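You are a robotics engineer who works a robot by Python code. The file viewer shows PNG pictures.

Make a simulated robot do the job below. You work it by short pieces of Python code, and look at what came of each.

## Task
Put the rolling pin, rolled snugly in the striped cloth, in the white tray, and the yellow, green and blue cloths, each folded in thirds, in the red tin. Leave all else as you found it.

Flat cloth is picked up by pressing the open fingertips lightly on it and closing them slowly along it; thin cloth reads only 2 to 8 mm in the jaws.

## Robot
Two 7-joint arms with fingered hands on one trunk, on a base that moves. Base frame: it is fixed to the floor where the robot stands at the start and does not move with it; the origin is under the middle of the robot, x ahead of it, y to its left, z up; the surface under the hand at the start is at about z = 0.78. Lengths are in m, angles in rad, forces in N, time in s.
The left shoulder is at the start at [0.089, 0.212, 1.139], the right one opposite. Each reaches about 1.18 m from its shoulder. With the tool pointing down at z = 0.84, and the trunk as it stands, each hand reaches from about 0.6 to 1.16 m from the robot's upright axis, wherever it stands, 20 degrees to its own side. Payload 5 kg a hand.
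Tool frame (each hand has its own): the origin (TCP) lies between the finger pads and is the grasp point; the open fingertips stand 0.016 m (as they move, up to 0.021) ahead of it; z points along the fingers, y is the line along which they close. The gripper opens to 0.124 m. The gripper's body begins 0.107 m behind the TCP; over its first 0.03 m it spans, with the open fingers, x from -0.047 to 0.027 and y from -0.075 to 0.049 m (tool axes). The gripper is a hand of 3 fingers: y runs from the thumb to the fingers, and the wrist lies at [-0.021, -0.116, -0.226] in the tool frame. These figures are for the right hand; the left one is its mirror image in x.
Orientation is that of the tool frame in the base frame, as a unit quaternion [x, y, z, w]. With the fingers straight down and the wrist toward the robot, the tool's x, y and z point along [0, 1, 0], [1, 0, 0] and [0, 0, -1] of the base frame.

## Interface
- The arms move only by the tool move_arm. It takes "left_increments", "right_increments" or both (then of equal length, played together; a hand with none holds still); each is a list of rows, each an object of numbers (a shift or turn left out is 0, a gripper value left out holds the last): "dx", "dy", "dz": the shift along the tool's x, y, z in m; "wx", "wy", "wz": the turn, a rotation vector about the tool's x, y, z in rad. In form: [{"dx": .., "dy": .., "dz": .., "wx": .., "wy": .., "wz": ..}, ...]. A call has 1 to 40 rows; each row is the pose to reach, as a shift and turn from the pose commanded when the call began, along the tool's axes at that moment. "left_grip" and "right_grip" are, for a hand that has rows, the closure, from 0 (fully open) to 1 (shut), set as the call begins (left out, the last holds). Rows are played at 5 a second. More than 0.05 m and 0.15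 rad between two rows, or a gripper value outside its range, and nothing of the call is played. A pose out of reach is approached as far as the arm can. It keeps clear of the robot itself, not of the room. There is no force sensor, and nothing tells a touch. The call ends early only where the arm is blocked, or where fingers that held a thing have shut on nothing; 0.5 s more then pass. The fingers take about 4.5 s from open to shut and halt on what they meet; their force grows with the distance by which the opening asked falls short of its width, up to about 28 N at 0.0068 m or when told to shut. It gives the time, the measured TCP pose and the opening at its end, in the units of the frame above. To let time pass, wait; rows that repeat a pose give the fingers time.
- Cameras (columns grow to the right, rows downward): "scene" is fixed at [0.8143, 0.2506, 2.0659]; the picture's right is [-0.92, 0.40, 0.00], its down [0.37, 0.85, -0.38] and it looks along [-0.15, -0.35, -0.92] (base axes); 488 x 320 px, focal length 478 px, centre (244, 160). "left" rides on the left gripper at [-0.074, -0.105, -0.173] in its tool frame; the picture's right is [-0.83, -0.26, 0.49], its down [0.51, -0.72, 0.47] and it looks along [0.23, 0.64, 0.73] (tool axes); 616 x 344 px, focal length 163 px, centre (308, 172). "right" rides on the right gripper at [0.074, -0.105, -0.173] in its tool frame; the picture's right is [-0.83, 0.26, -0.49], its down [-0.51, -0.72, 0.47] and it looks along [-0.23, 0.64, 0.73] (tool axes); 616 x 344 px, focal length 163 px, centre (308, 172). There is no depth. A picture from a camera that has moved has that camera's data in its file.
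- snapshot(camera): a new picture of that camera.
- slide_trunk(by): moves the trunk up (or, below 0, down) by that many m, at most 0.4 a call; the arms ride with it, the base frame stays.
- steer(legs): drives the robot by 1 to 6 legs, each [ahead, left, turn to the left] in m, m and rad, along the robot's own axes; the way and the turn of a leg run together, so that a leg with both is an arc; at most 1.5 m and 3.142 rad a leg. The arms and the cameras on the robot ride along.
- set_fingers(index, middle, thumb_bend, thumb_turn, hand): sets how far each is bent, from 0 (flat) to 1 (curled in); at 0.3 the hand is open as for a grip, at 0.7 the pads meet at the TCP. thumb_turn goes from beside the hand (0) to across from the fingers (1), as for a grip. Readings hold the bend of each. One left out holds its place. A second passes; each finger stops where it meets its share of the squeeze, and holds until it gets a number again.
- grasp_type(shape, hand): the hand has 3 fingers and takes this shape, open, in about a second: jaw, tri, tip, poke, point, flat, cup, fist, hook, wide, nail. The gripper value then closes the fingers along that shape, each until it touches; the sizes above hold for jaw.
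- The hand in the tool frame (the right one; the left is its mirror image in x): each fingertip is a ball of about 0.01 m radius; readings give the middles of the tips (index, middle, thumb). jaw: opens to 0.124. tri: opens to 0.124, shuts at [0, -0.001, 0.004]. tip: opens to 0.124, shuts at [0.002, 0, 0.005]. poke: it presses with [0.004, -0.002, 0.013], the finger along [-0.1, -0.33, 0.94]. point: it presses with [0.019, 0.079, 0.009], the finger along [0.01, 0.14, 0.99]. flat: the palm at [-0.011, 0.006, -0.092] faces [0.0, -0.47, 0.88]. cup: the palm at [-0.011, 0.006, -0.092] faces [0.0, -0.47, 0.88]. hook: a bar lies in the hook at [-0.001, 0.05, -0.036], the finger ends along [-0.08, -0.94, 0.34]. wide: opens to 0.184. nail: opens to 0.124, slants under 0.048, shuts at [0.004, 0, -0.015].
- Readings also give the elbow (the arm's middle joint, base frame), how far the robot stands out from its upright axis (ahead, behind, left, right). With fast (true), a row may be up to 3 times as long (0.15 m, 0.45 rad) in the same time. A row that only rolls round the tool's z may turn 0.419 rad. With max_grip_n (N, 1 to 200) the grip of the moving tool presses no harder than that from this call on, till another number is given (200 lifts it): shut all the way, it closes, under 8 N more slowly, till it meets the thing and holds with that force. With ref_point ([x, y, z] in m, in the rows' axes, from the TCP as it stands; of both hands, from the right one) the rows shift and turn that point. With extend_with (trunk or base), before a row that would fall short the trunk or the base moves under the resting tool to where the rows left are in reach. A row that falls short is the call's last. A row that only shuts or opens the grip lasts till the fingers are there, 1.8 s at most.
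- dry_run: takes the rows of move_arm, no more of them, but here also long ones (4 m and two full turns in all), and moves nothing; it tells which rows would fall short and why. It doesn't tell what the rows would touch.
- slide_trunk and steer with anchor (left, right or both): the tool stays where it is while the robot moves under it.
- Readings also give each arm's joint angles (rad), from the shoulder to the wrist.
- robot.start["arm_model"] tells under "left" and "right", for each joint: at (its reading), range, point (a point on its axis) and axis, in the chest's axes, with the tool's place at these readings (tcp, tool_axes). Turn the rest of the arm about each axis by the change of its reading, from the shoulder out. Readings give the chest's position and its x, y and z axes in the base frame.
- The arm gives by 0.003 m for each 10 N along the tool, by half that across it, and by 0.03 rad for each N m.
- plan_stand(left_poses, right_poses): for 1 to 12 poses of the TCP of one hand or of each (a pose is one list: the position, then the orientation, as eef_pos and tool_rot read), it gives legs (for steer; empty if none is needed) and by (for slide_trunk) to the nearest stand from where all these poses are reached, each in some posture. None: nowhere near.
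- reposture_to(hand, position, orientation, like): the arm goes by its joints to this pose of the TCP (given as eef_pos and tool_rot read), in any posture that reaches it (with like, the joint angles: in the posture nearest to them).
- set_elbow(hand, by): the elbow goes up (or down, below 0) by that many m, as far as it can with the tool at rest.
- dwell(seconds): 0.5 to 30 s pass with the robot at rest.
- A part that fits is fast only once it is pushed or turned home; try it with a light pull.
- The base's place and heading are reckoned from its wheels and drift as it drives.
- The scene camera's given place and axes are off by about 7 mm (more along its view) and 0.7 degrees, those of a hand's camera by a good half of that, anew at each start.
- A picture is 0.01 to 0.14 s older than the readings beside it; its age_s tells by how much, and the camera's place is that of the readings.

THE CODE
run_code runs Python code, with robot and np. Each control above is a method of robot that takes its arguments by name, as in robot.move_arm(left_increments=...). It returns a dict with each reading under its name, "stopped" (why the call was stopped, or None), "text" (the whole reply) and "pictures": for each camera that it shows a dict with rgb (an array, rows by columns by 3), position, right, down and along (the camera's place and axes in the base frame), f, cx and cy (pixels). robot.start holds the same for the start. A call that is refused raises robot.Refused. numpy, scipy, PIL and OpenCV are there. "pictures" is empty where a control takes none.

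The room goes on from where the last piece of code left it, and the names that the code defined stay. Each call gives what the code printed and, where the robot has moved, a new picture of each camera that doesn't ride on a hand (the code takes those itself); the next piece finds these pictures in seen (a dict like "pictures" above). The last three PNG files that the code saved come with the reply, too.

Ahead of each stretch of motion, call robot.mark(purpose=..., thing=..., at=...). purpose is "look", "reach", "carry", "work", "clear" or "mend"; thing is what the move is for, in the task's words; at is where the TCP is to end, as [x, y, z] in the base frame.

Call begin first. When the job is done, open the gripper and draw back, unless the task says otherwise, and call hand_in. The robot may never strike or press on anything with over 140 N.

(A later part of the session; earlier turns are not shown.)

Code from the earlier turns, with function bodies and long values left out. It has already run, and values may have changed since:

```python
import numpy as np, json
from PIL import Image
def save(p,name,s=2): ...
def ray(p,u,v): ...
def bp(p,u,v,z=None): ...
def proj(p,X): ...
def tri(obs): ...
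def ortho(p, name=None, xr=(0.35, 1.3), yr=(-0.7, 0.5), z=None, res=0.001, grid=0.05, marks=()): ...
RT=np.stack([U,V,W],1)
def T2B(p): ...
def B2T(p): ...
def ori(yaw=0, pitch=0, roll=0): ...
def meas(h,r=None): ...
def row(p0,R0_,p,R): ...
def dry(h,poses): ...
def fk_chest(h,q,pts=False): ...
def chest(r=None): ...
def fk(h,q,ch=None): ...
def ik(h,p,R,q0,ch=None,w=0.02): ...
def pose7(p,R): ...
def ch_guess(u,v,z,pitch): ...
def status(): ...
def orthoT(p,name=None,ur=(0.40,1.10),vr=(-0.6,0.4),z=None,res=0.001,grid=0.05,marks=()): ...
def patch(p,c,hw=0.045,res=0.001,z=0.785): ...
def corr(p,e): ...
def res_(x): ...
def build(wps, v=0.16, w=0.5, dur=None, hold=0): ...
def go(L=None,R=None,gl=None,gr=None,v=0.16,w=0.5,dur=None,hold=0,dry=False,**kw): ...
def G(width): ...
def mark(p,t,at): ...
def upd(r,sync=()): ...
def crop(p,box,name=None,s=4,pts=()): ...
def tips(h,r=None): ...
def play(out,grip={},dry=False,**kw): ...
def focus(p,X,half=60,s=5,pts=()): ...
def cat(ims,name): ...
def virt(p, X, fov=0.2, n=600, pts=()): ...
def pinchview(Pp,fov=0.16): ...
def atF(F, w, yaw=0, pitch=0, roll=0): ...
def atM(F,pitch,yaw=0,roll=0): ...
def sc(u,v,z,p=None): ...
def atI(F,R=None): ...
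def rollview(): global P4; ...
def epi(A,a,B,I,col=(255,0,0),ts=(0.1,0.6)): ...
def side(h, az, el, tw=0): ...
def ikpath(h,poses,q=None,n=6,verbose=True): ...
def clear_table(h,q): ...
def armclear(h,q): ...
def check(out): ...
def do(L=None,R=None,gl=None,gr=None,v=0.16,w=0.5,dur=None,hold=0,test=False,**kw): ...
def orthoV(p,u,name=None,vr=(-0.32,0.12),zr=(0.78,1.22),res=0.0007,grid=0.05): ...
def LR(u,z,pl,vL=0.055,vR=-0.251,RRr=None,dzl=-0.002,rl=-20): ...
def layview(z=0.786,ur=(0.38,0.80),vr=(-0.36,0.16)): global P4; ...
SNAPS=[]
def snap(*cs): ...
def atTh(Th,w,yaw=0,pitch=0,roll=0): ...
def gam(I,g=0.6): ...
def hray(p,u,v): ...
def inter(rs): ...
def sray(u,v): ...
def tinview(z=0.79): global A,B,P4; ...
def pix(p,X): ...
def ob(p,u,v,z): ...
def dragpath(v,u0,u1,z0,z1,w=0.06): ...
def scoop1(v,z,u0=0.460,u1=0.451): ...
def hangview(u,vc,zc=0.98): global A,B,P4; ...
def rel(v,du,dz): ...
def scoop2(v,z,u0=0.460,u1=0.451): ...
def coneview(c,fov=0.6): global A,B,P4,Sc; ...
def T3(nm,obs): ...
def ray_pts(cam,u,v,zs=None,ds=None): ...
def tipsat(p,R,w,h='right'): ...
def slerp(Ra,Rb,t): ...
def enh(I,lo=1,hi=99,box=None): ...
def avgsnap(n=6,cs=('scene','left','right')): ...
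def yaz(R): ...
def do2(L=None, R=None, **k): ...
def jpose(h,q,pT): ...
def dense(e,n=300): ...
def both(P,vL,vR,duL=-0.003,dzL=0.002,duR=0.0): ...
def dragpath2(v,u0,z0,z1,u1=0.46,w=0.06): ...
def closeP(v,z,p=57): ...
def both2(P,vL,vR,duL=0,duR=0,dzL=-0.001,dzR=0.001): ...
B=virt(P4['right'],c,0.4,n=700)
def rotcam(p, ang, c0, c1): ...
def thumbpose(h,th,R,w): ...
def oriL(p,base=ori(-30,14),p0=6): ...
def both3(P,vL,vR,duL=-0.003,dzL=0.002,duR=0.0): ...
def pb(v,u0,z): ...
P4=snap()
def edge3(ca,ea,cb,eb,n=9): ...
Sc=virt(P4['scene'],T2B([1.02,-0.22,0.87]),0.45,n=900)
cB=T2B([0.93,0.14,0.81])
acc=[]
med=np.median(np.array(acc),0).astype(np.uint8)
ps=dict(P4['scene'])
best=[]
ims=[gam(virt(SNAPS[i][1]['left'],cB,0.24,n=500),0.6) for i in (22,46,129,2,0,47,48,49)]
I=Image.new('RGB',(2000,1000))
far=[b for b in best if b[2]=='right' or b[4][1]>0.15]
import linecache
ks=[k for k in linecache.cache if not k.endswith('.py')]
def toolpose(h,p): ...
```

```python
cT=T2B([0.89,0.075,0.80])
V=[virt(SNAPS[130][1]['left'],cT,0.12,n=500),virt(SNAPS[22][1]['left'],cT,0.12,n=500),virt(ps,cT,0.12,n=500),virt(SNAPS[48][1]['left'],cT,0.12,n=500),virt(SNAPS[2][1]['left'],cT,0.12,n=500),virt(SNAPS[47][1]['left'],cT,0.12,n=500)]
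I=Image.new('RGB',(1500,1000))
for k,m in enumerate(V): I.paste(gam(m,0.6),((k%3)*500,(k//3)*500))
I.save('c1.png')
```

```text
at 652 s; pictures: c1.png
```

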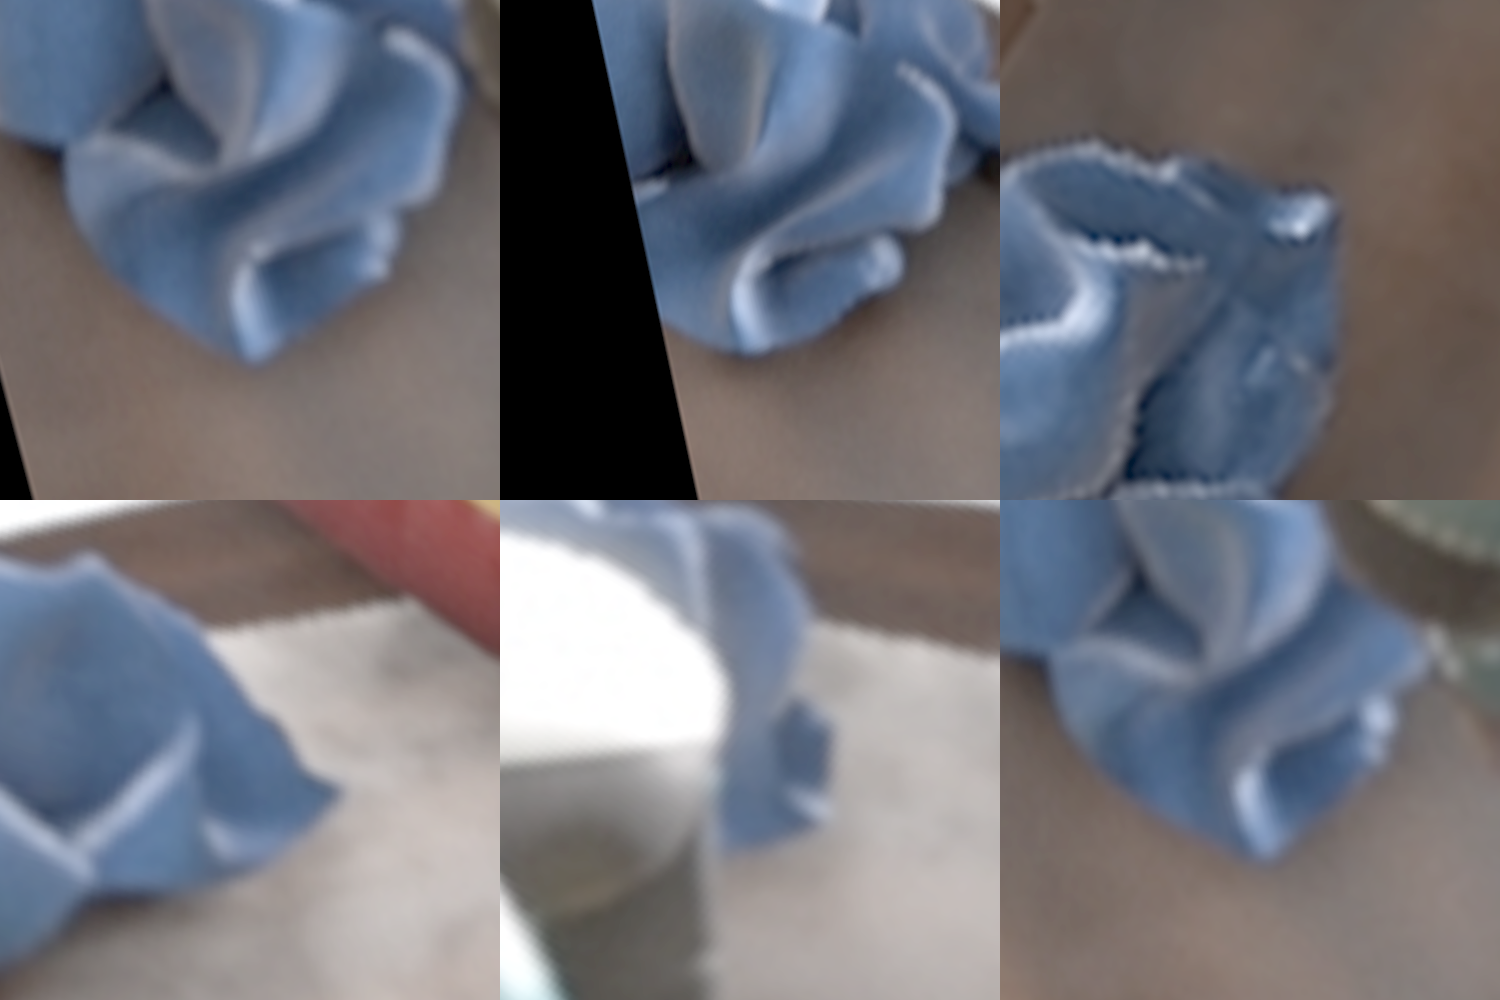

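```python
c=[m.cam for m in V]
T3('tip',[(c[0],258,362),(c[1],250,352),(c[2],335,203),(c[3],342,293),(c[5],268,360)])
T3('tubetop',[(c[0],252,255),(c[1],252,258),(c[5],252,272)])
T3('lobe low',[(c[0],435,195),(c[1],435,220),(c[2],172,168),(c[3],250,205)])
T3('lobe hi',[(c[0],455,80),(c[1],450,110),(c[2],90,148)])
T3('knob',[(c[0],385,250),(c[1],385,260),(c[5],378,225)])
T3('ridge',[(c[0],205,180),(c[2],262,365),(c[3],195,215),(c[5],190,180)])
T3('spike',[(c[2],75,235),(c[3],92,55)])
```

```text
tip [0.879 0.054 0.787] [0.001  0.0006 0.0027 0.0013 0.0009]
tubetop [0.888 0.07  0.801] [0.002  0.0005 0.0019]
lobe low [0.925 0.061 0.802] [0.0112 0.0085 0.0099 0.0111]
lobe hi [0.938 0.072 0.831] [0.0057 0.0039 0.0069]
knob [0.922 0.065 0.793] [0.0015 0.0002 0.0013]
ridge [0.883 0.094 0.814] [0.0054 0.0112 0.0053 0.0028]
spike [0.925 0.098 0.842] [0.0006 0.0006]
at 652 s; pictures: none, as the robot has not moved
```

```python
mark('reach','blue cloth',[0.885,0.068,0.80])
do(L=[([0.895,0.045,0.90],ori(-10,4)),([0.885,0.068,0.85],ori(-15,0))],gl=G(0.04),dur=[0.7,0.6])
status()
P4=snap('left','scene')
pts=[T2B([0.879,0.054,0.787]),T2B([0.888,0.07,0.801])]
A=virt(P4['left'],T2B([0.90,0.09,0.80]),0.22,n=800,pts=pts);gam(A,0.6).save('c1.png')
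```

```text
7 rows: every row is in reach
  left clearance 0.215 ik err 0.000 q_end [ 1.79  0.6  -1.47  1.23  1.09 -0.87  0.49]
left T [0.8862 0.0672 0.8468] err(T) [ 1.2 -0.8 -3.2] rot err [ 0.002 -0.003  0.004] w 0.0377 q [1.796, 0.599, -1.48, 1.216, 1.112, -0.857, 0.483] elbow [0.406 0.348 1.134]
right T [ 0.9199 -0.3891  0.9284] err(T) [-0.1  0.9 -1.6] rot err [ 0.005 -0.    -0.004] w 0.0211 q [2.035, 0.766, -1.838, 1.382, 0.667, -0.623, 1.204] elbow [ 0.364 -0.622  1.22 ]
t 654.0
at 654 s; pictures: scene, c1.png
```

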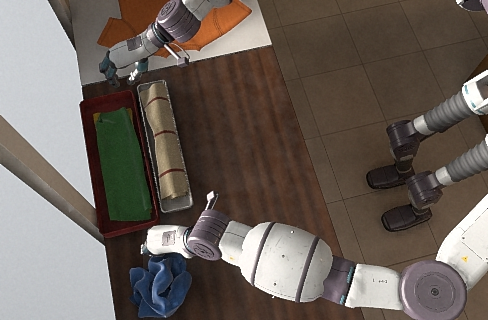

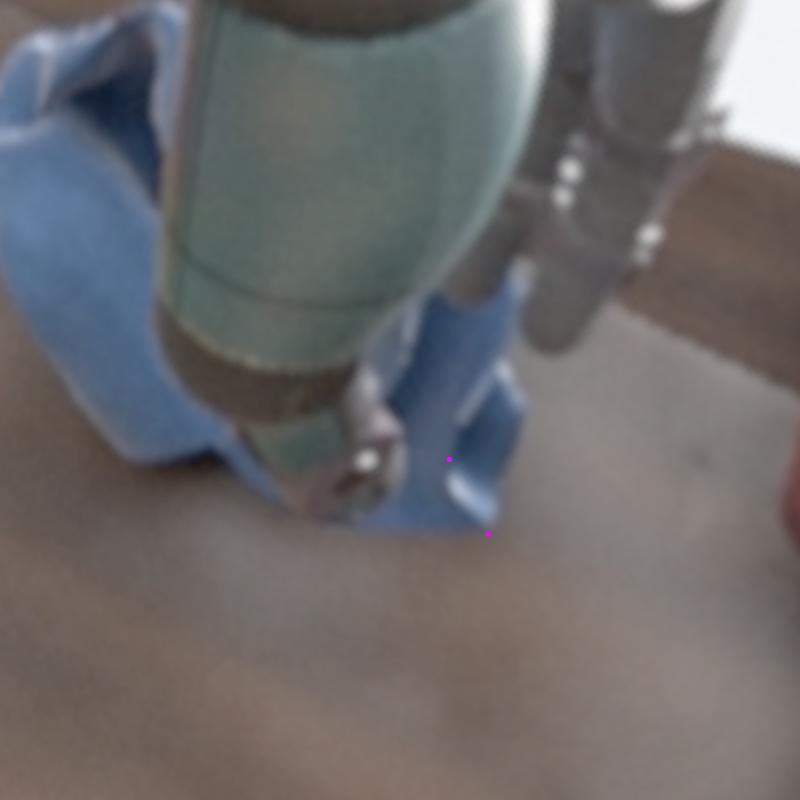

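```python
do(L=[([0.885,0.071,0.7995],ori(-15,0))],dur=[0.7])
do(L=[([0.885,0.071,0.7995],ori(-15,0))],dur=[1.4],gl=1,max_grip_n=25)
status()
P4=snap('left','scene')
A=virt(P4['left'],T2B([0.89,0.08,0.80]),0.22,n=700);gam(A,0.6).save('c1.png')
```

```text
4 rows: every row is in reach
  left clearance 0.165 ik err 0.000 q_end [ 1.75  0.58 -1.49  1.18  1.08 -0.79  0.49]
7 rows: every row is in reach
  left clearance 0.165 ik err 0.000 q_end [ 1.74  0.58 -1.48  1.18  1.07 -0.8   0.48]
left T [0.8859 0.0699 0.7992] err(T) [ 0.9 -1.1 -0.3] rot err [ 0.002 -0.003  0.004] w 0.0 q [1.735, 0.579, -1.475, 1.169, 1.079, -0.799, 0.475] elbow [0.404 0.339 1.108]
right T [ 0.9196 -0.3893  0.9289] err(T) [-0.4  0.7 -1.1] rot err [ 0.005 -0.    -0.004] w 0.0211 q [2.035, 0.766, -1.838, 1.382, 0.667, -0.623, 1.204] elbow [ 0.364 -0.622  1.22 ]
t 658.7
at 659 s; pictures: scene, c1.png
```

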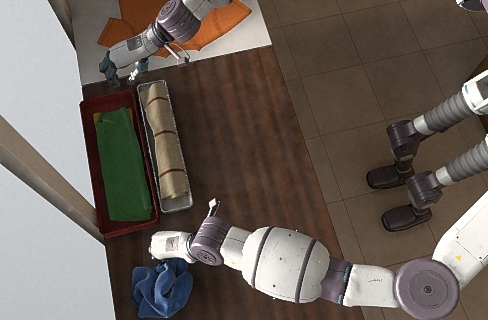

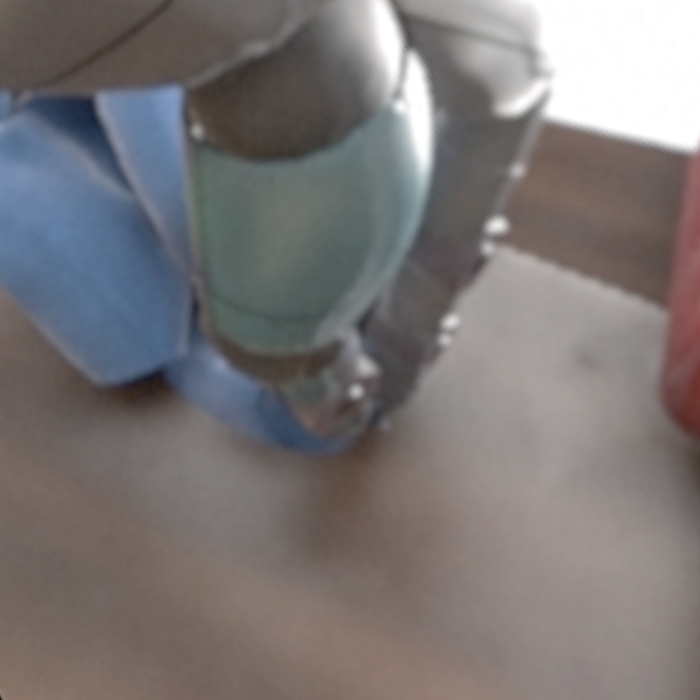

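```python
mark('carry','blue cloth',[0.72,0.08,1.42])
do(L=[([0.882,0.078,0.84],ori(-14,1)),([0.865,0.10,0.94],ori(-6,6))],R=[([0.895,-0.38,0.95],ori(3,21)),([0.84,-0.35,0.99],ori(12,24))],dur=[0.5,0.7])
status()
coneview([0.88,0.11,0.87],0.35)
```

```text
6 rows: every row is in reach
  left clearance 0.176 ik err 0.000 q_end [ 1.84  0.74 -1.42  1.46  0.92 -0.97  0.78]
  right clearance 0.254 ik err 0.000 q_end [ 2.1   0.93 -1.83  1.69  0.62 -0.58  1.15]
left T [0.8664 0.0997 0.9375] err(T) [ 1.4 -0.3 -2.5] rot err [ 0.008 -0.006  0.002] w 0.0 q [1.861, 0.733, -1.45, 1.454, 0.939, -0.962, 0.78] elbow [0.378 0.402 1.167]
right T [ 0.8398 -0.3487  0.988 ] err(T) [-0.2  1.3 -2. ] rot err [-0.     0.002 -0.001] w 0.0211 q [2.101, 0.929, -1.824, 1.688, 0.616, -0.576, 1.155] elbow [ 0.31  -0.678  1.242]
t 660.6
cams [0.739 0.044 1.098] [ 0.662 -0.314  1.105]
at 661 s; pictures: scene, c1.png, c2.png
```

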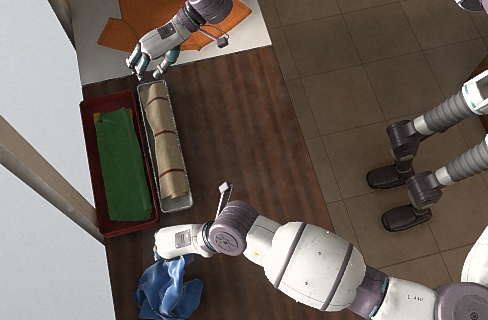

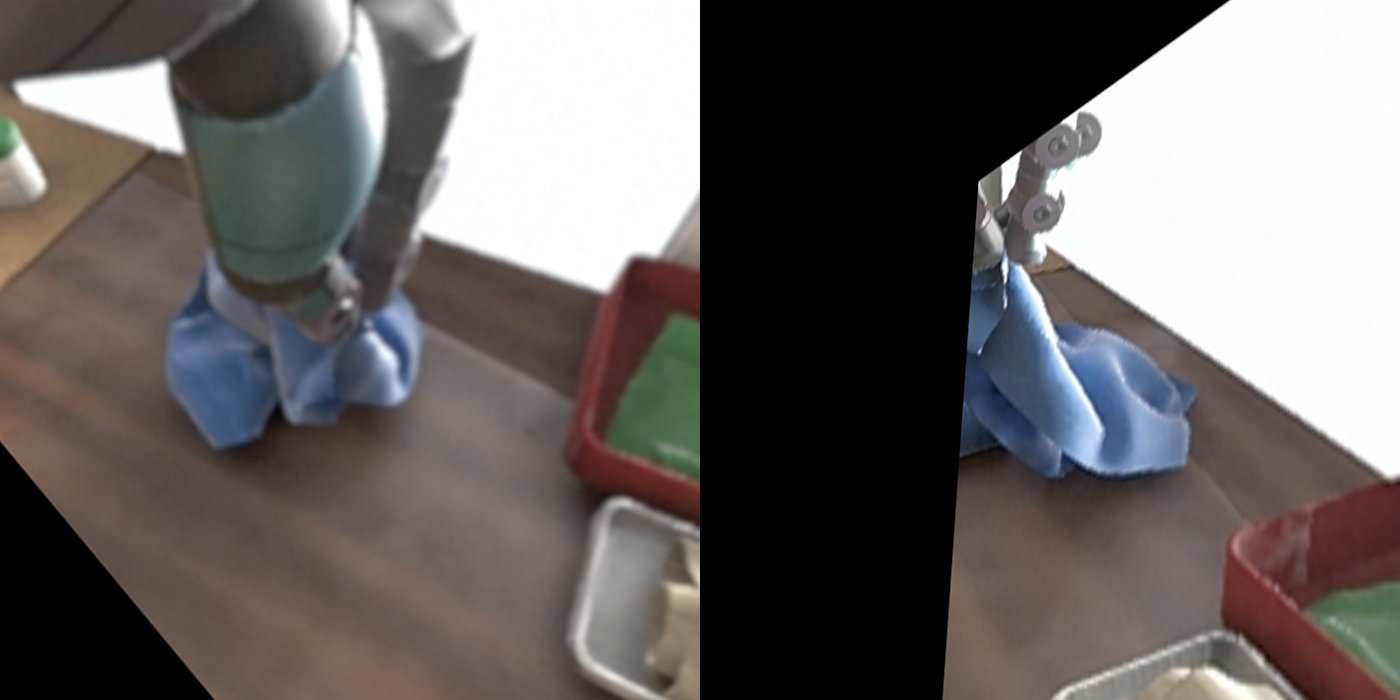

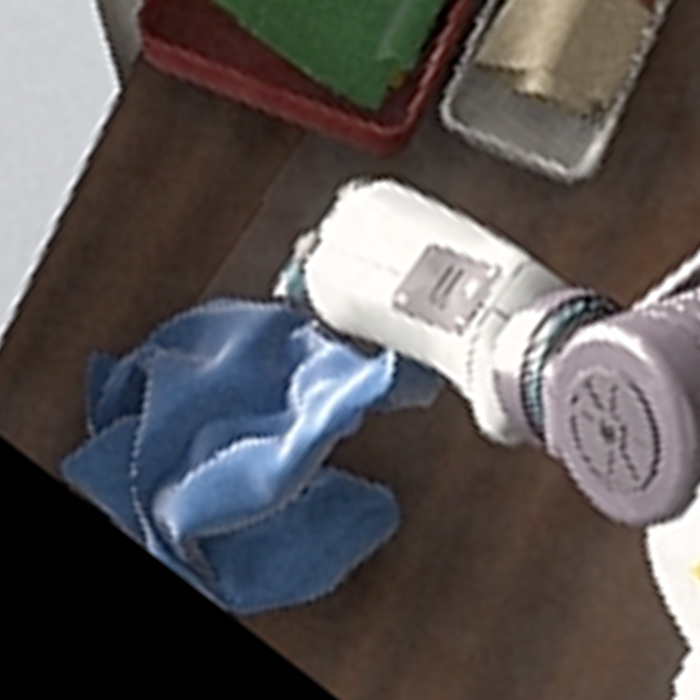

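```python
Lp=[([0.82,0.11,1.16],ori(0,14)),([0.72,0.08,1.42],ori(0,25))]
Rp=[([0.72,-0.26,1.06],slerp(ori(12,24),side('right',60,0),0.5)),([0.62,-0.15,1.11],side('right',60,0))]
do(L=Lp,R=Rp,dur=[1.4,1.8],test=True)
```

```text
16 rows: every row is in reach
  left clearance 0.306 ik err 0.000 q_end [ 2.37  0.83 -1.22  1.83  1.02 -1.47  0.94]
  right clearance 0.208 ik err 0.000 q_end [ 1.2   0.93 -0.99  2.32 -0.25 -0.81  2.86]
at 661 s; pictures: scene
```

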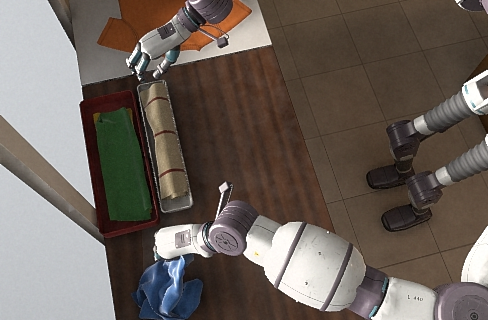

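```python
print([np.round(j['range'],2).tolist() for j in robot.start['arm_model']['right']['joints']] if isinstance(robot.start['arm_model']['right'],dict) and 'joints' in robot.start['arm_model']['right'] else robot.start['arm_model']['right'].keys())
Lp=[([0.82,0.11,1.16],ori(0,14)),([0.72,0.08,1.42],ori(0,25))]
Rp=[([0.72,-0.26,1.06],slerp(ori(12,24),side('right',60,-3),0.5)),([0.62,-0.15,1.11],side('right',60,-3))]
do(L=Lp,R=Rp,dur=[1.4,1.8],gr=G(0.035))
status()
import time;time.sleep(1.5)
coneview([0.72,0.08,1.24],0.5)
```

```text
dict_keys(['at', 'range', 'point', 'axis', 'slides', 'tcp', 'tool_axes'])
16 rows: every row is in reach
  left clearance 0.306 ik err 0.000 q_end [ 2.37  0.83 -1.22  1.83  1.02 -1.47  0.94]
  right clearance 0.223 ik err 0.000 q_end [ 1.28  0.96 -1.06  2.33 -0.19 -0.84  2.84]
left T [0.7229 0.081  1.418 ] err(T) [ 2.9  1.  -2. ] rot err [0.002 0.001 0.003] w 0.0 q [2.358, 0.824, -1.213, 1.82, 1.021, -1.47, 0.932] elbow [0.334 0.436 1.352]
right T [ 0.62   -0.1504  1.1097] err(T) [-0.  -0.4 -0.3] rot err [0.002 0.001 0.004] w 0.035 q [1.164, 0.909, -0.918, 2.33, -0.136, -0.826, 2.717] elbow [ 0.213 -0.675  1.003]
t 664.3
cams [0.556 0.011 1.529] [ 0.444 -0.246  1.19 ]
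at 666 s; pictures: scene, c1.png, c2.png
```

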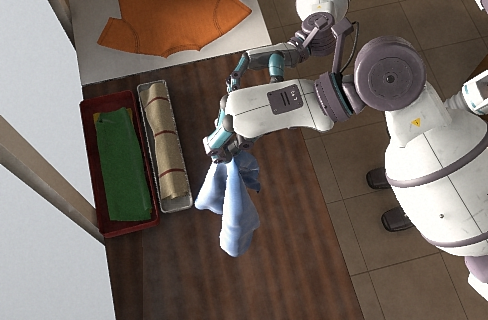

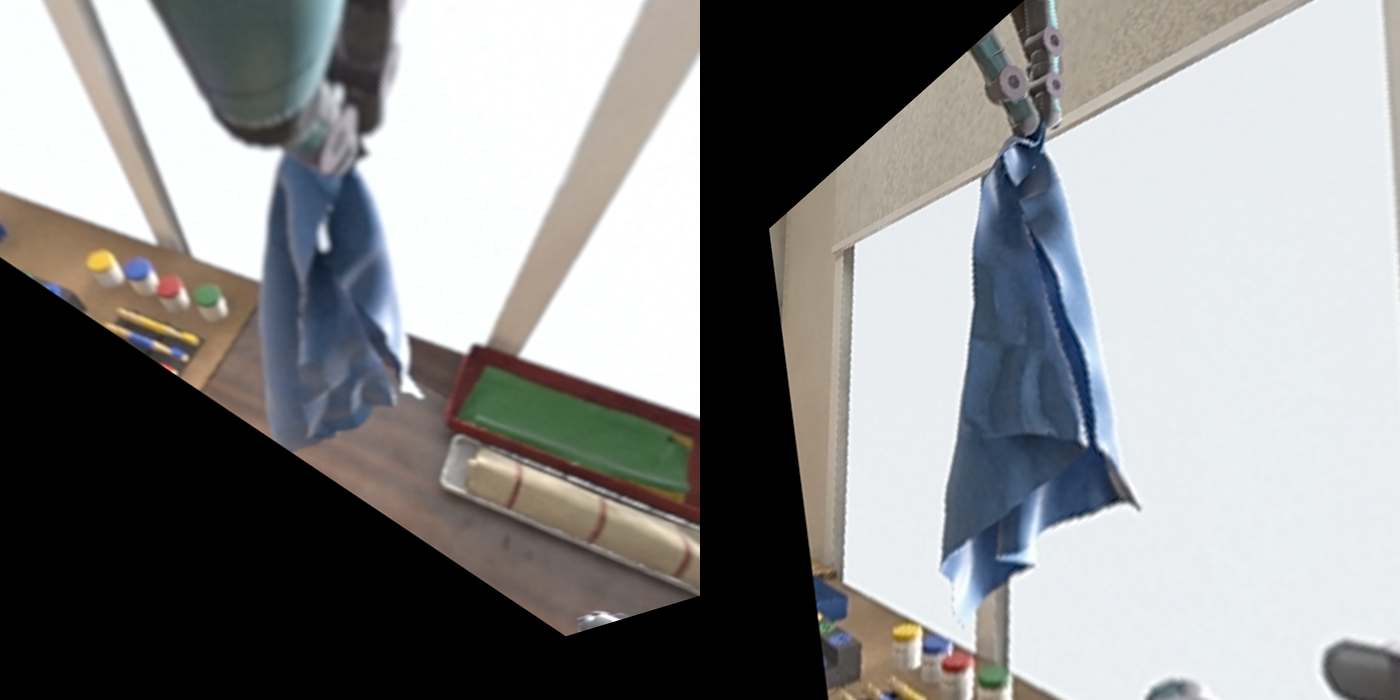

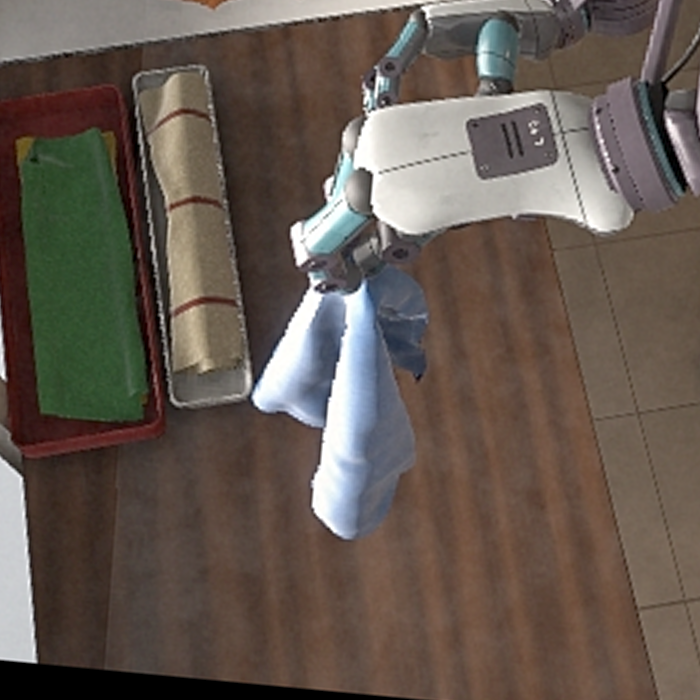

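```python
coneview([0.73,0.07,1.15],0.28)
A0=virt(P4['left'],T2B([0.72,0.08,1.38]),0.14,n=600);B0=virt(P4['right'],T2B([0.72,0.08,1.38]),0.14,n=600)
cat([gam(A0,0.7),gam(B0,0.7)],'c3.png')
print(robot.start['arm_model']['right']['range'])
```

```text
cams [0.556 0.011 1.529] [ 0.444 -0.246  1.19 ]
[[-1.15192, 2.96706], [-0.40143, 2.56563], [-2.56563, 2.56563], [0.03491, 2.51327], [-2.86234, 2.86234], [-2.00713, 2.00713], [-3.00197, 3.00197]]
at 668 s; pictures: c1.png, c2.png, c3.png
```

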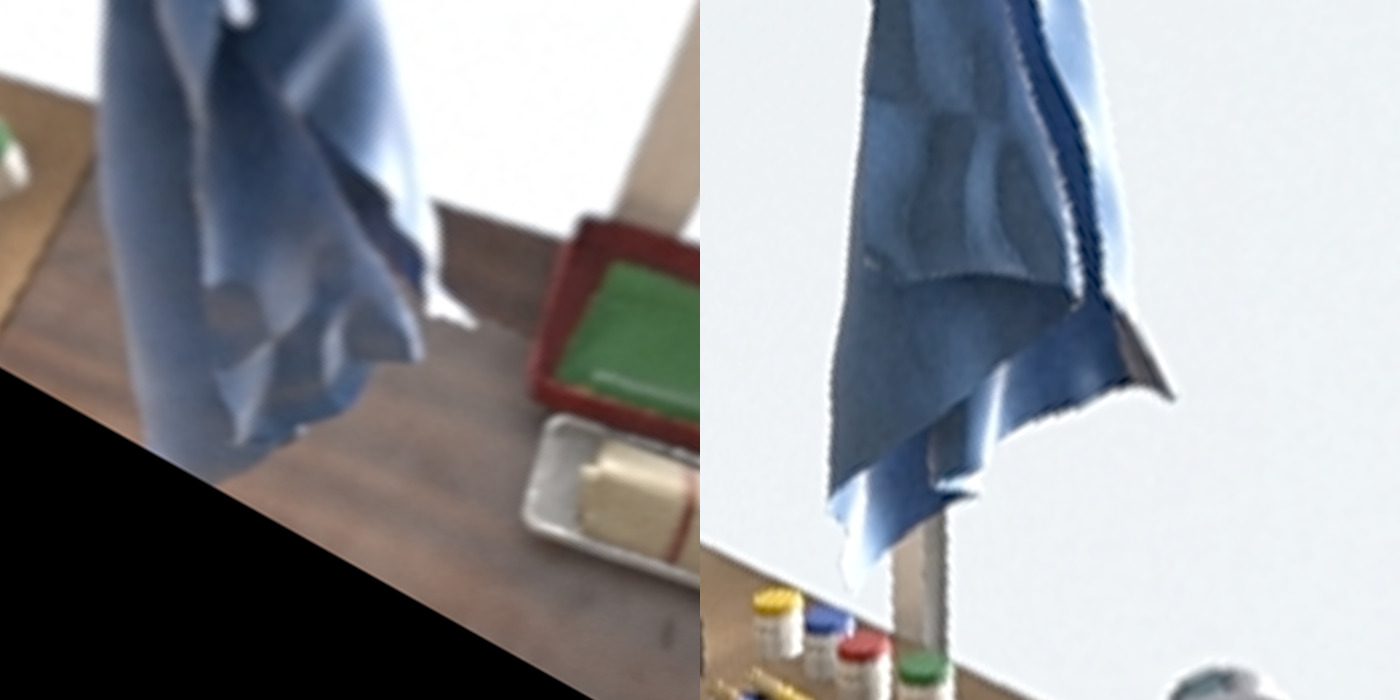

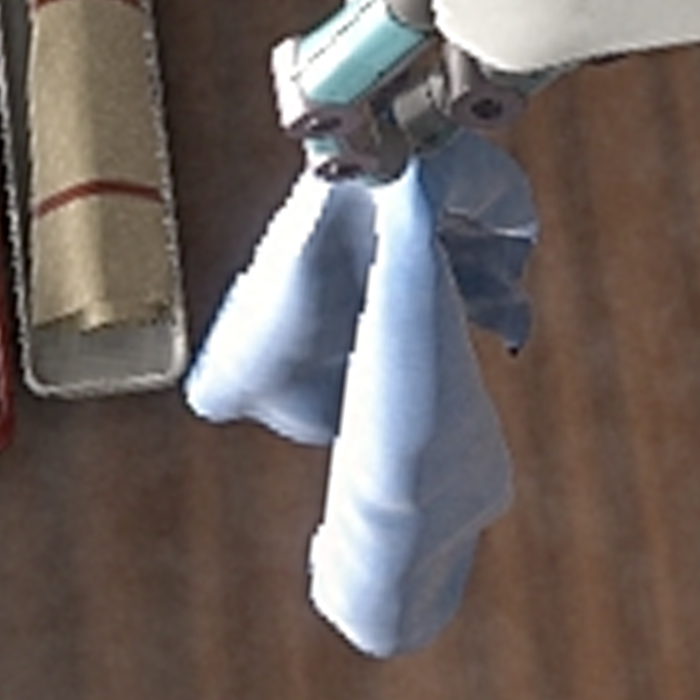

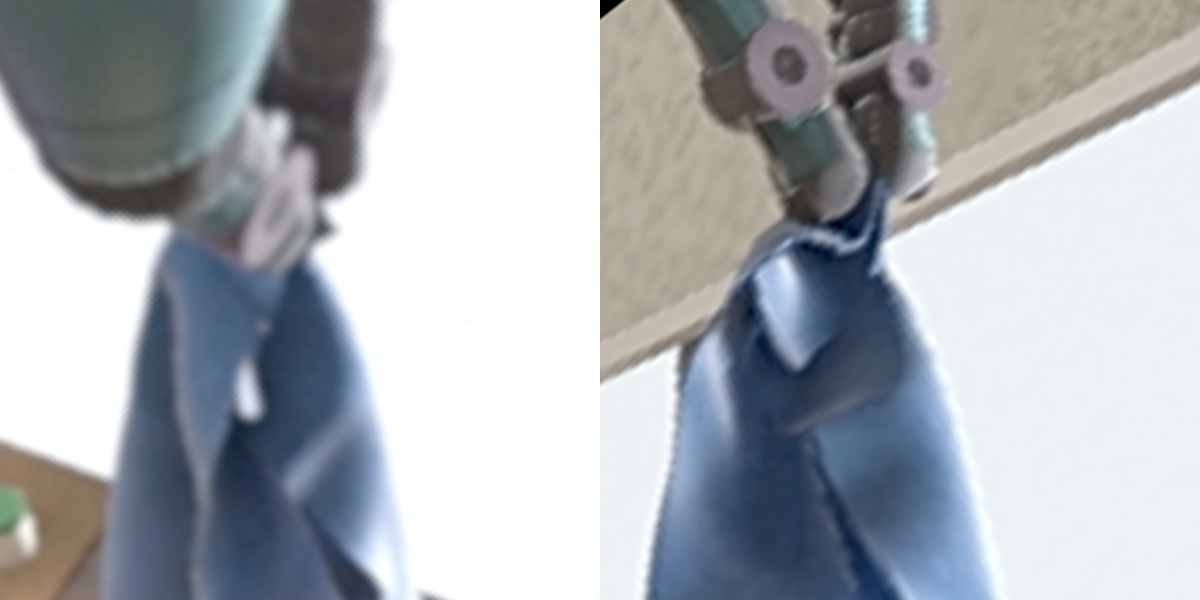

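```python
a,b,s=A.cam,B.cam,Sc.cam
pin=meas('left')[0]
def TT(nm,obs):
    X=T3(nm,obs);print('   dist to pinch %.3f'%np.linalg.norm(X-pin));return X
X1=TT('P1',[(a,478,324),(b,475,400)])
X2=TT('P2',[(a,420,360),(b,380,302)])
X3=TT('P3',[(a,208,285),(b,168,255)])
X3b=TT('P3b',[(a,208,285),(s,513,352)])
X3c=TT('P3c',[(b,168,255),(s,513,352)])
X4=TT('low',[(a,235,445),(b,150,595)])
X5=TT('low2',[(a,305,430),(b,278,495)])
X6=TT('low3',[(b,150,595),(s,385,655)])
X7=TT('l4',[(b,130,505),(s,385,655)])
X8=TT('l5',[(b,278,495),(s,190,395)])
for X in (X1,X2,X3,X4): print(np.round(proj(s,X)[0]),np.round(proj(a,X)[0]),np.round(proj(b,X)[0]))
A1=virt(P4['left'],T2B([0.70,0.05,1.22]),0.34,n=900);B1=virt(P4['right'],T2B([0.70,0.05,1.24]),0.42,n=900)
cat([enh(A1),enh(B1)],'c1.png')
```

```text
P1 [0.764 0.028 1.132] [0.0041 0.0041]
   dist to pinch 0.293
P2 [0.723 0.042 1.171] [0.0024 0.0024]
   dist to pinch 0.250
P3 [0.703 0.129 1.192] [0.0172 0.0172]
   dist to pinch 0.232
P3b [0.683 0.106 1.254] [0.0081 0.0081]
   dist to pinch 0.171
P3c [0.666 0.094 1.188] [0.0045 0.0045]
   dist to pinch 0.237
low [0.694 0.13  1.047] [0.0182 0.0182]
   dist to pinch 0.375
low2 [0.71  0.087 1.092] [0.0031 0.0031]
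   dist to pinch 0.326
low3 [0.716 0.177 1.028] [0.0128 0.0128]
   dist to pinch 0.402
l4 [0.715 0.187 1.07 ] [0.0157 0.0157]
   dist to pinch 0.364
l5 [0.762 0.09  1.092] [0.0432 0.0432]
   dist to pinch 0.328
[256. 277.] [470. 329.] [485. 397.]
[359. 264.] [415. 363.] [386. 300.]
[440. 455.] [171. 316.] [208. 246.]
[450. 546.] [207. 471.] [193. 585.]
at 668 s; pictures: c1.png
```

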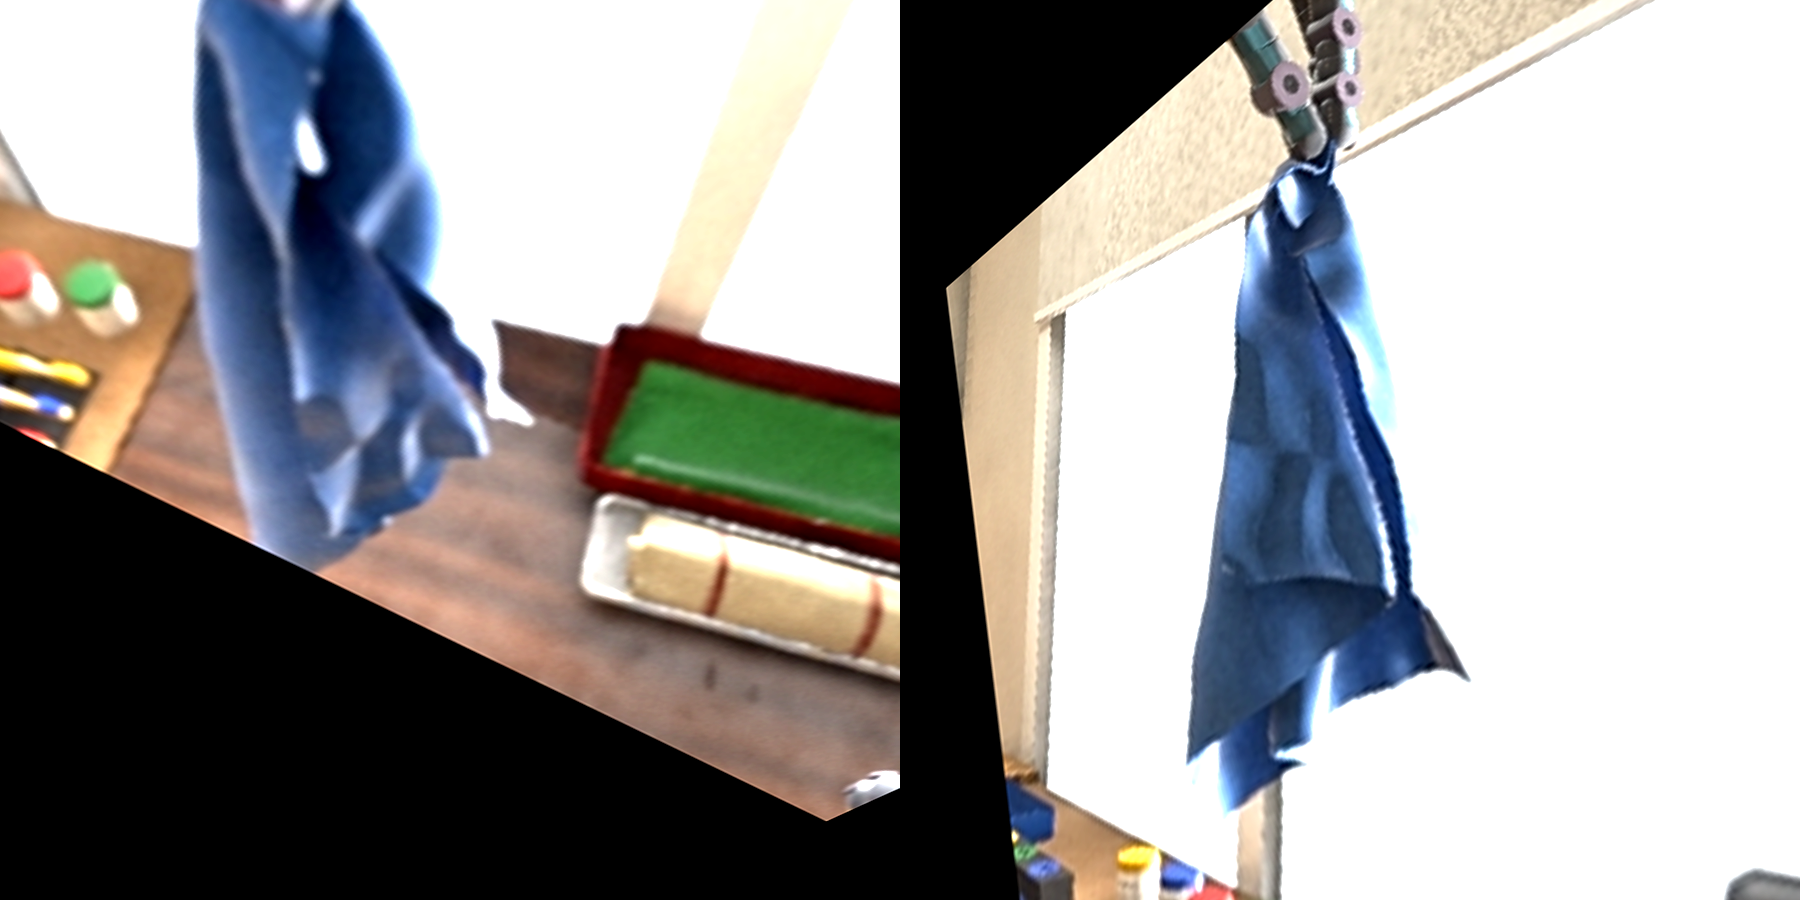

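```python
cX=X1
A=virt(P4['left'],cX,0.16,n=700);B=virt(P4['right'],cX,0.16,n=700);Sc=virt(P4['scene'],T2B([0.76,0.06,1.14]),0.2,n=700)
cat([gam(A,0.9),gam(B,0.8)],'c1.png');gam(Sc,0.9).save('c2.png')
```

```text
at 668 s; pictures: c1.png, c2.png
```

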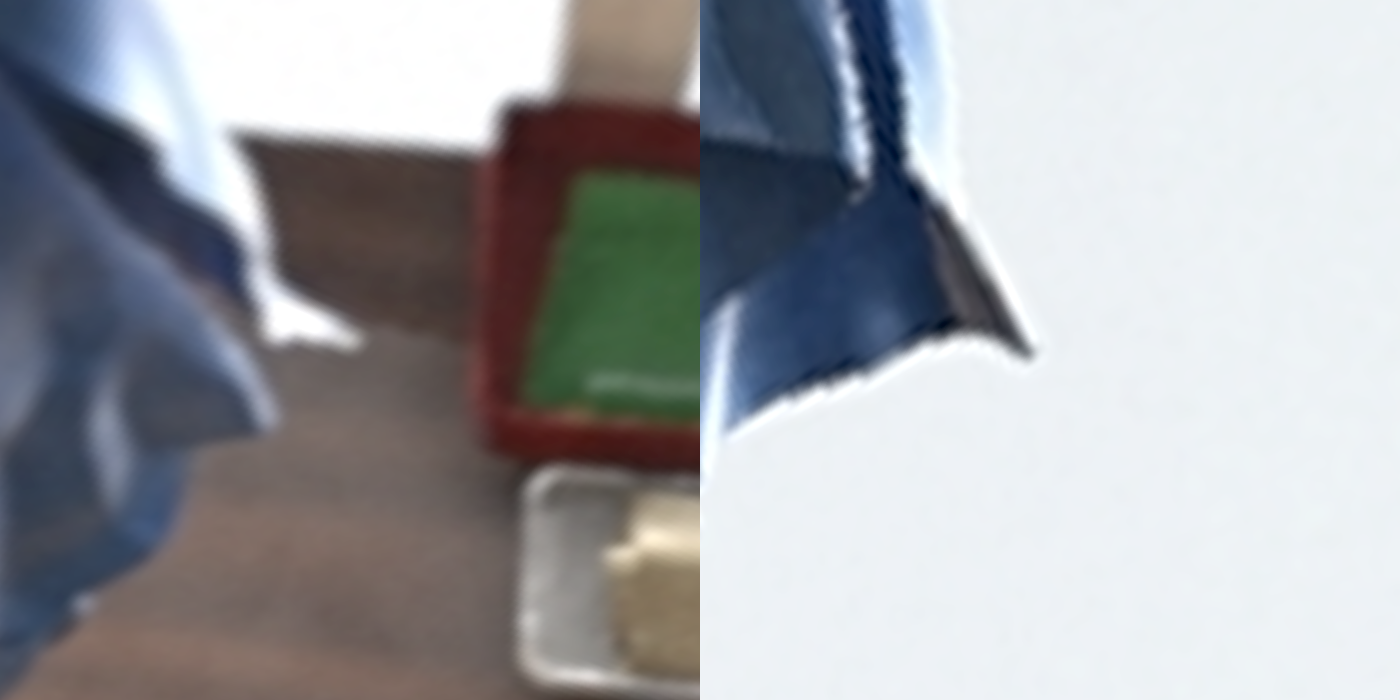

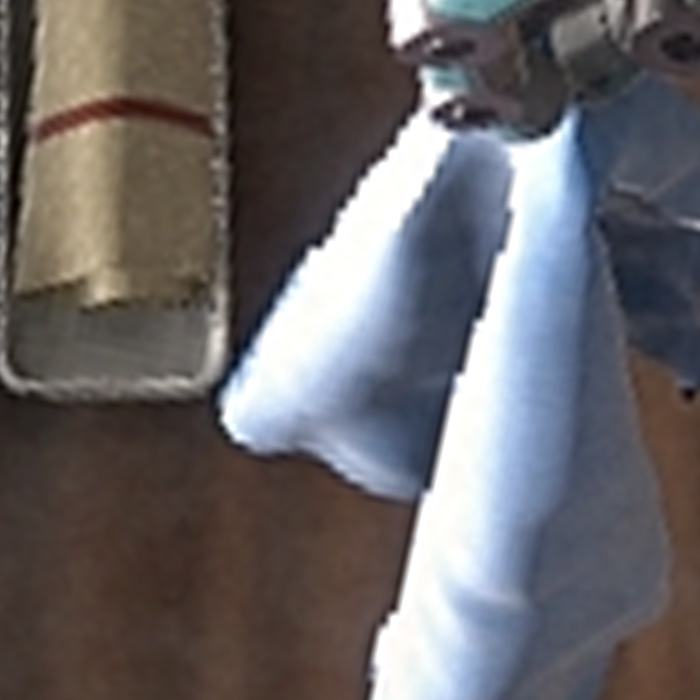

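```python
a,b,s=A.cam,B.cam,Sc.cam
TT('tip',[(a,362,345),(b,335,357)])
TT('cb',[(a,275,342),(b,255,322)])
TT('ct',[(a,270,280),(b,235,205)])
TT('ct2',[(a,245,245),(b,212,172)])
print('free edge');edge3(a,[(10,55),(130,135),(162,175),(225,225),(250,270),(280,288),(362,345)],b,[(180,-80),(197,0),(205,100),(210,165),(240,210),(335,357)],9)
print('lower edge vs scene')
edge3(s,[(222,405),(245,445),(300,445),(350,480),(415,497)],b,[(335,357),(255,322),(180,360),(100,392),(30,430),(-10,470),(-40,520)],7)
```

```text
tip [0.763 0.028 1.132] [0.0033 0.0033]
   dist to pinch 0.294
cb [0.758 0.047 1.139] [0.0038 0.0038]
   dist to pinch 0.283
ct [0.756 0.049 1.167] [0.006 0.006]
   dist to pinch 0.255
ct2 [0.758 0.055 1.175] [0.0079 0.0079]
   dist to pinch 0.247
free edge
[0.83  0.115 1.145] 0.0 297
[0.829 0.105 1.135] 0.0 334
[0.827 0.094 1.125] 0.0 373
[0.818 0.082 1.123] 0.0 388
[0.808 0.071 1.122] 0.0001 399
[0.796 0.06  1.125] 0.0006 399
[0.784 0.05  1.127] 0.0002 399
[0.773 0.038 1.129] 0.0018 399
[0.763 0.028 1.132] 0.0033 399
lower edge vs scene
[0.797 0.071 1.126] 0.0 27
[0.792 0.083 1.131] 0.0 73
[0.782 0.085 1.129] 0.0 103
[0.772 0.086 1.126] 0.0 135
[0.763 0.092 1.122] 0.0001 174
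[0.753 0.095 1.119] 0.0 211
[0.742 0.097 1.115] 0.0001 248
at 668 s; pictures: none, as the robot has not moved
```

```python
mark('reach','blue cloth',[0.77,0.055,1.153])
Pprev=P4
do(R=[([0.70,-0.11,1.135],side('right',72,-1)),([0.752,-0.045,1.148],side('right',82,2))],dur=[0.8,0.8],gr=G(0.04))
status()
P4=snap()
B2=virt(P4['right'],cX,0.16,n=700);A2=virt(P4['left'],cX,0.16,n=700)
cat([gam(A2,0.9),gam(B2,0.8)],'c1.png')
Sc=virt(P4['scene'],T2B([0.76,0.04,1.14]),0.25,n=700);gam(Sc,0.9).save('c2.png')
```

```text
8 rows: every row is in reach
  right clearance 0.211 ik err 0.000 q_end [ 1.55  0.71 -1.15  1.82  0.19 -0.25  2.61]
left T [0.7233 0.0809 1.4176] err(T) [ 3.3  0.9 -2.4] rot err [0.002 0.001 0.003] w 0.0 q [2.358, 0.824, -1.213, 1.82, 1.021, -1.47, 0.932] elbow [0.334 0.436 1.352]
right T [ 0.7516 -0.0443  1.147 ] err(T) [-0.4  0.7 -1. ] rot err [0.007 0.002 0.001] w 0.0399 q [1.52, 0.696, -1.119, 1.817, 0.269, -0.244, 2.503] elbow [ 0.338 -0.598  1.052]
t 670.6
at 671 s; pictures: scene, c1.png, c2.png
```

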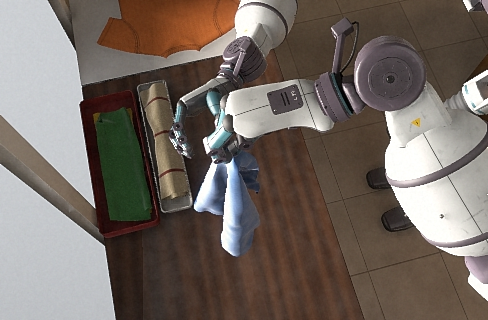

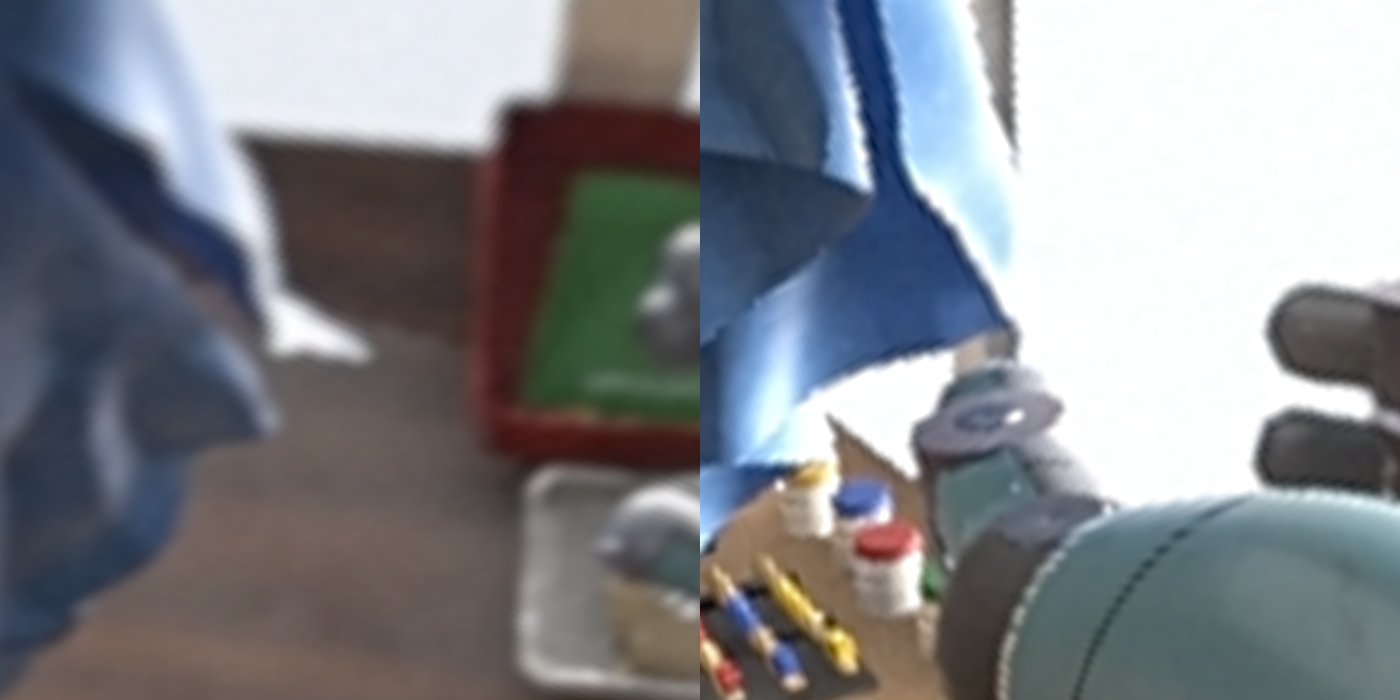

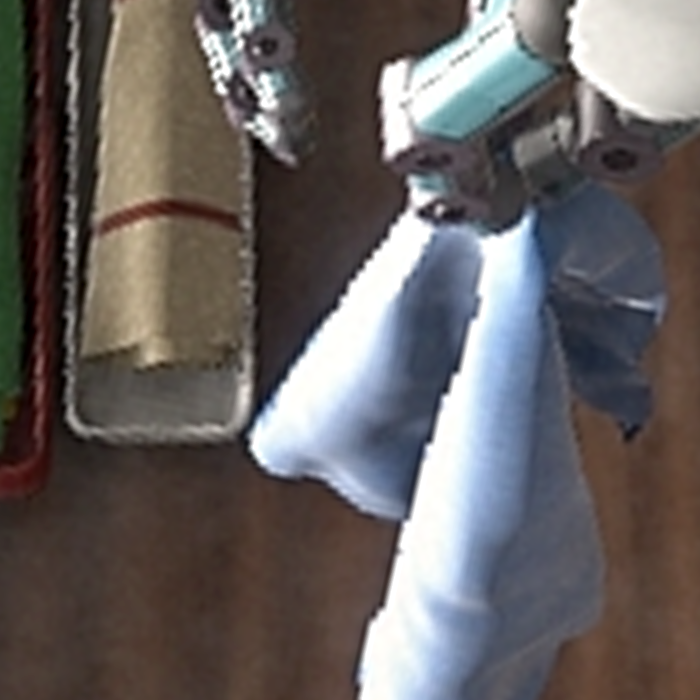

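```python
b2,a2=B2.cam,A2.cam
TT('kink b,b2',[(b,210,168),(b2,208,175)])
TT('kink all',[(b,210,168),(b2,208,175),(a2,160,178)])
TT('tip b,b2',[(b,335,357),(b2,318,360)])
TT('tip a2,b2',[(a2,372,355),(b2,318,360)])
TT('P2',[(b,165,190),(b2,172,200)])
TT('P2 a',[(a2,278,425),(b2,172,200)])
TT('back sil',[(b,255,180),(b2,318,220)])
Bz=virt(P4['right'],T2B([0.765,0.04,1.145]),0.08,n=700);Az=virt(P4['left'],T2B([0.765,0.0,1.145]),0.16,n=700,pts=[np.array(t) for t in tips('right')])
cat([gam(Az,1.0),gam(Bz,1.3)],'c1.png')
```

```text
kink b,b2 [0.738 0.046 1.173] [0.001 0.001]
   dist to pinch 0.248
kink all [0.764 0.074 1.173] [0.0006 0.0143 0.0144]
   dist to pinch 0.248
tip b,b2 [0.753 0.023 1.133] [0.0003 0.0003]
   dist to pinch 0.293
tip a2,b2 [0.757 0.024 1.134] [0.0042 0.0042]
   dist to pinch 0.292
P2 [0.732 0.054 1.167] [0.0018 0.0018]
   dist to pinch 0.252
P2 a [0.726 0.04  1.168] [0. 0.]
   dist to pinch 0.253
back sil [0.77  0.059 1.164] [0.0071 0.0071]
   dist to pinch 0.260
at 671 s; pictures: c1.png
```

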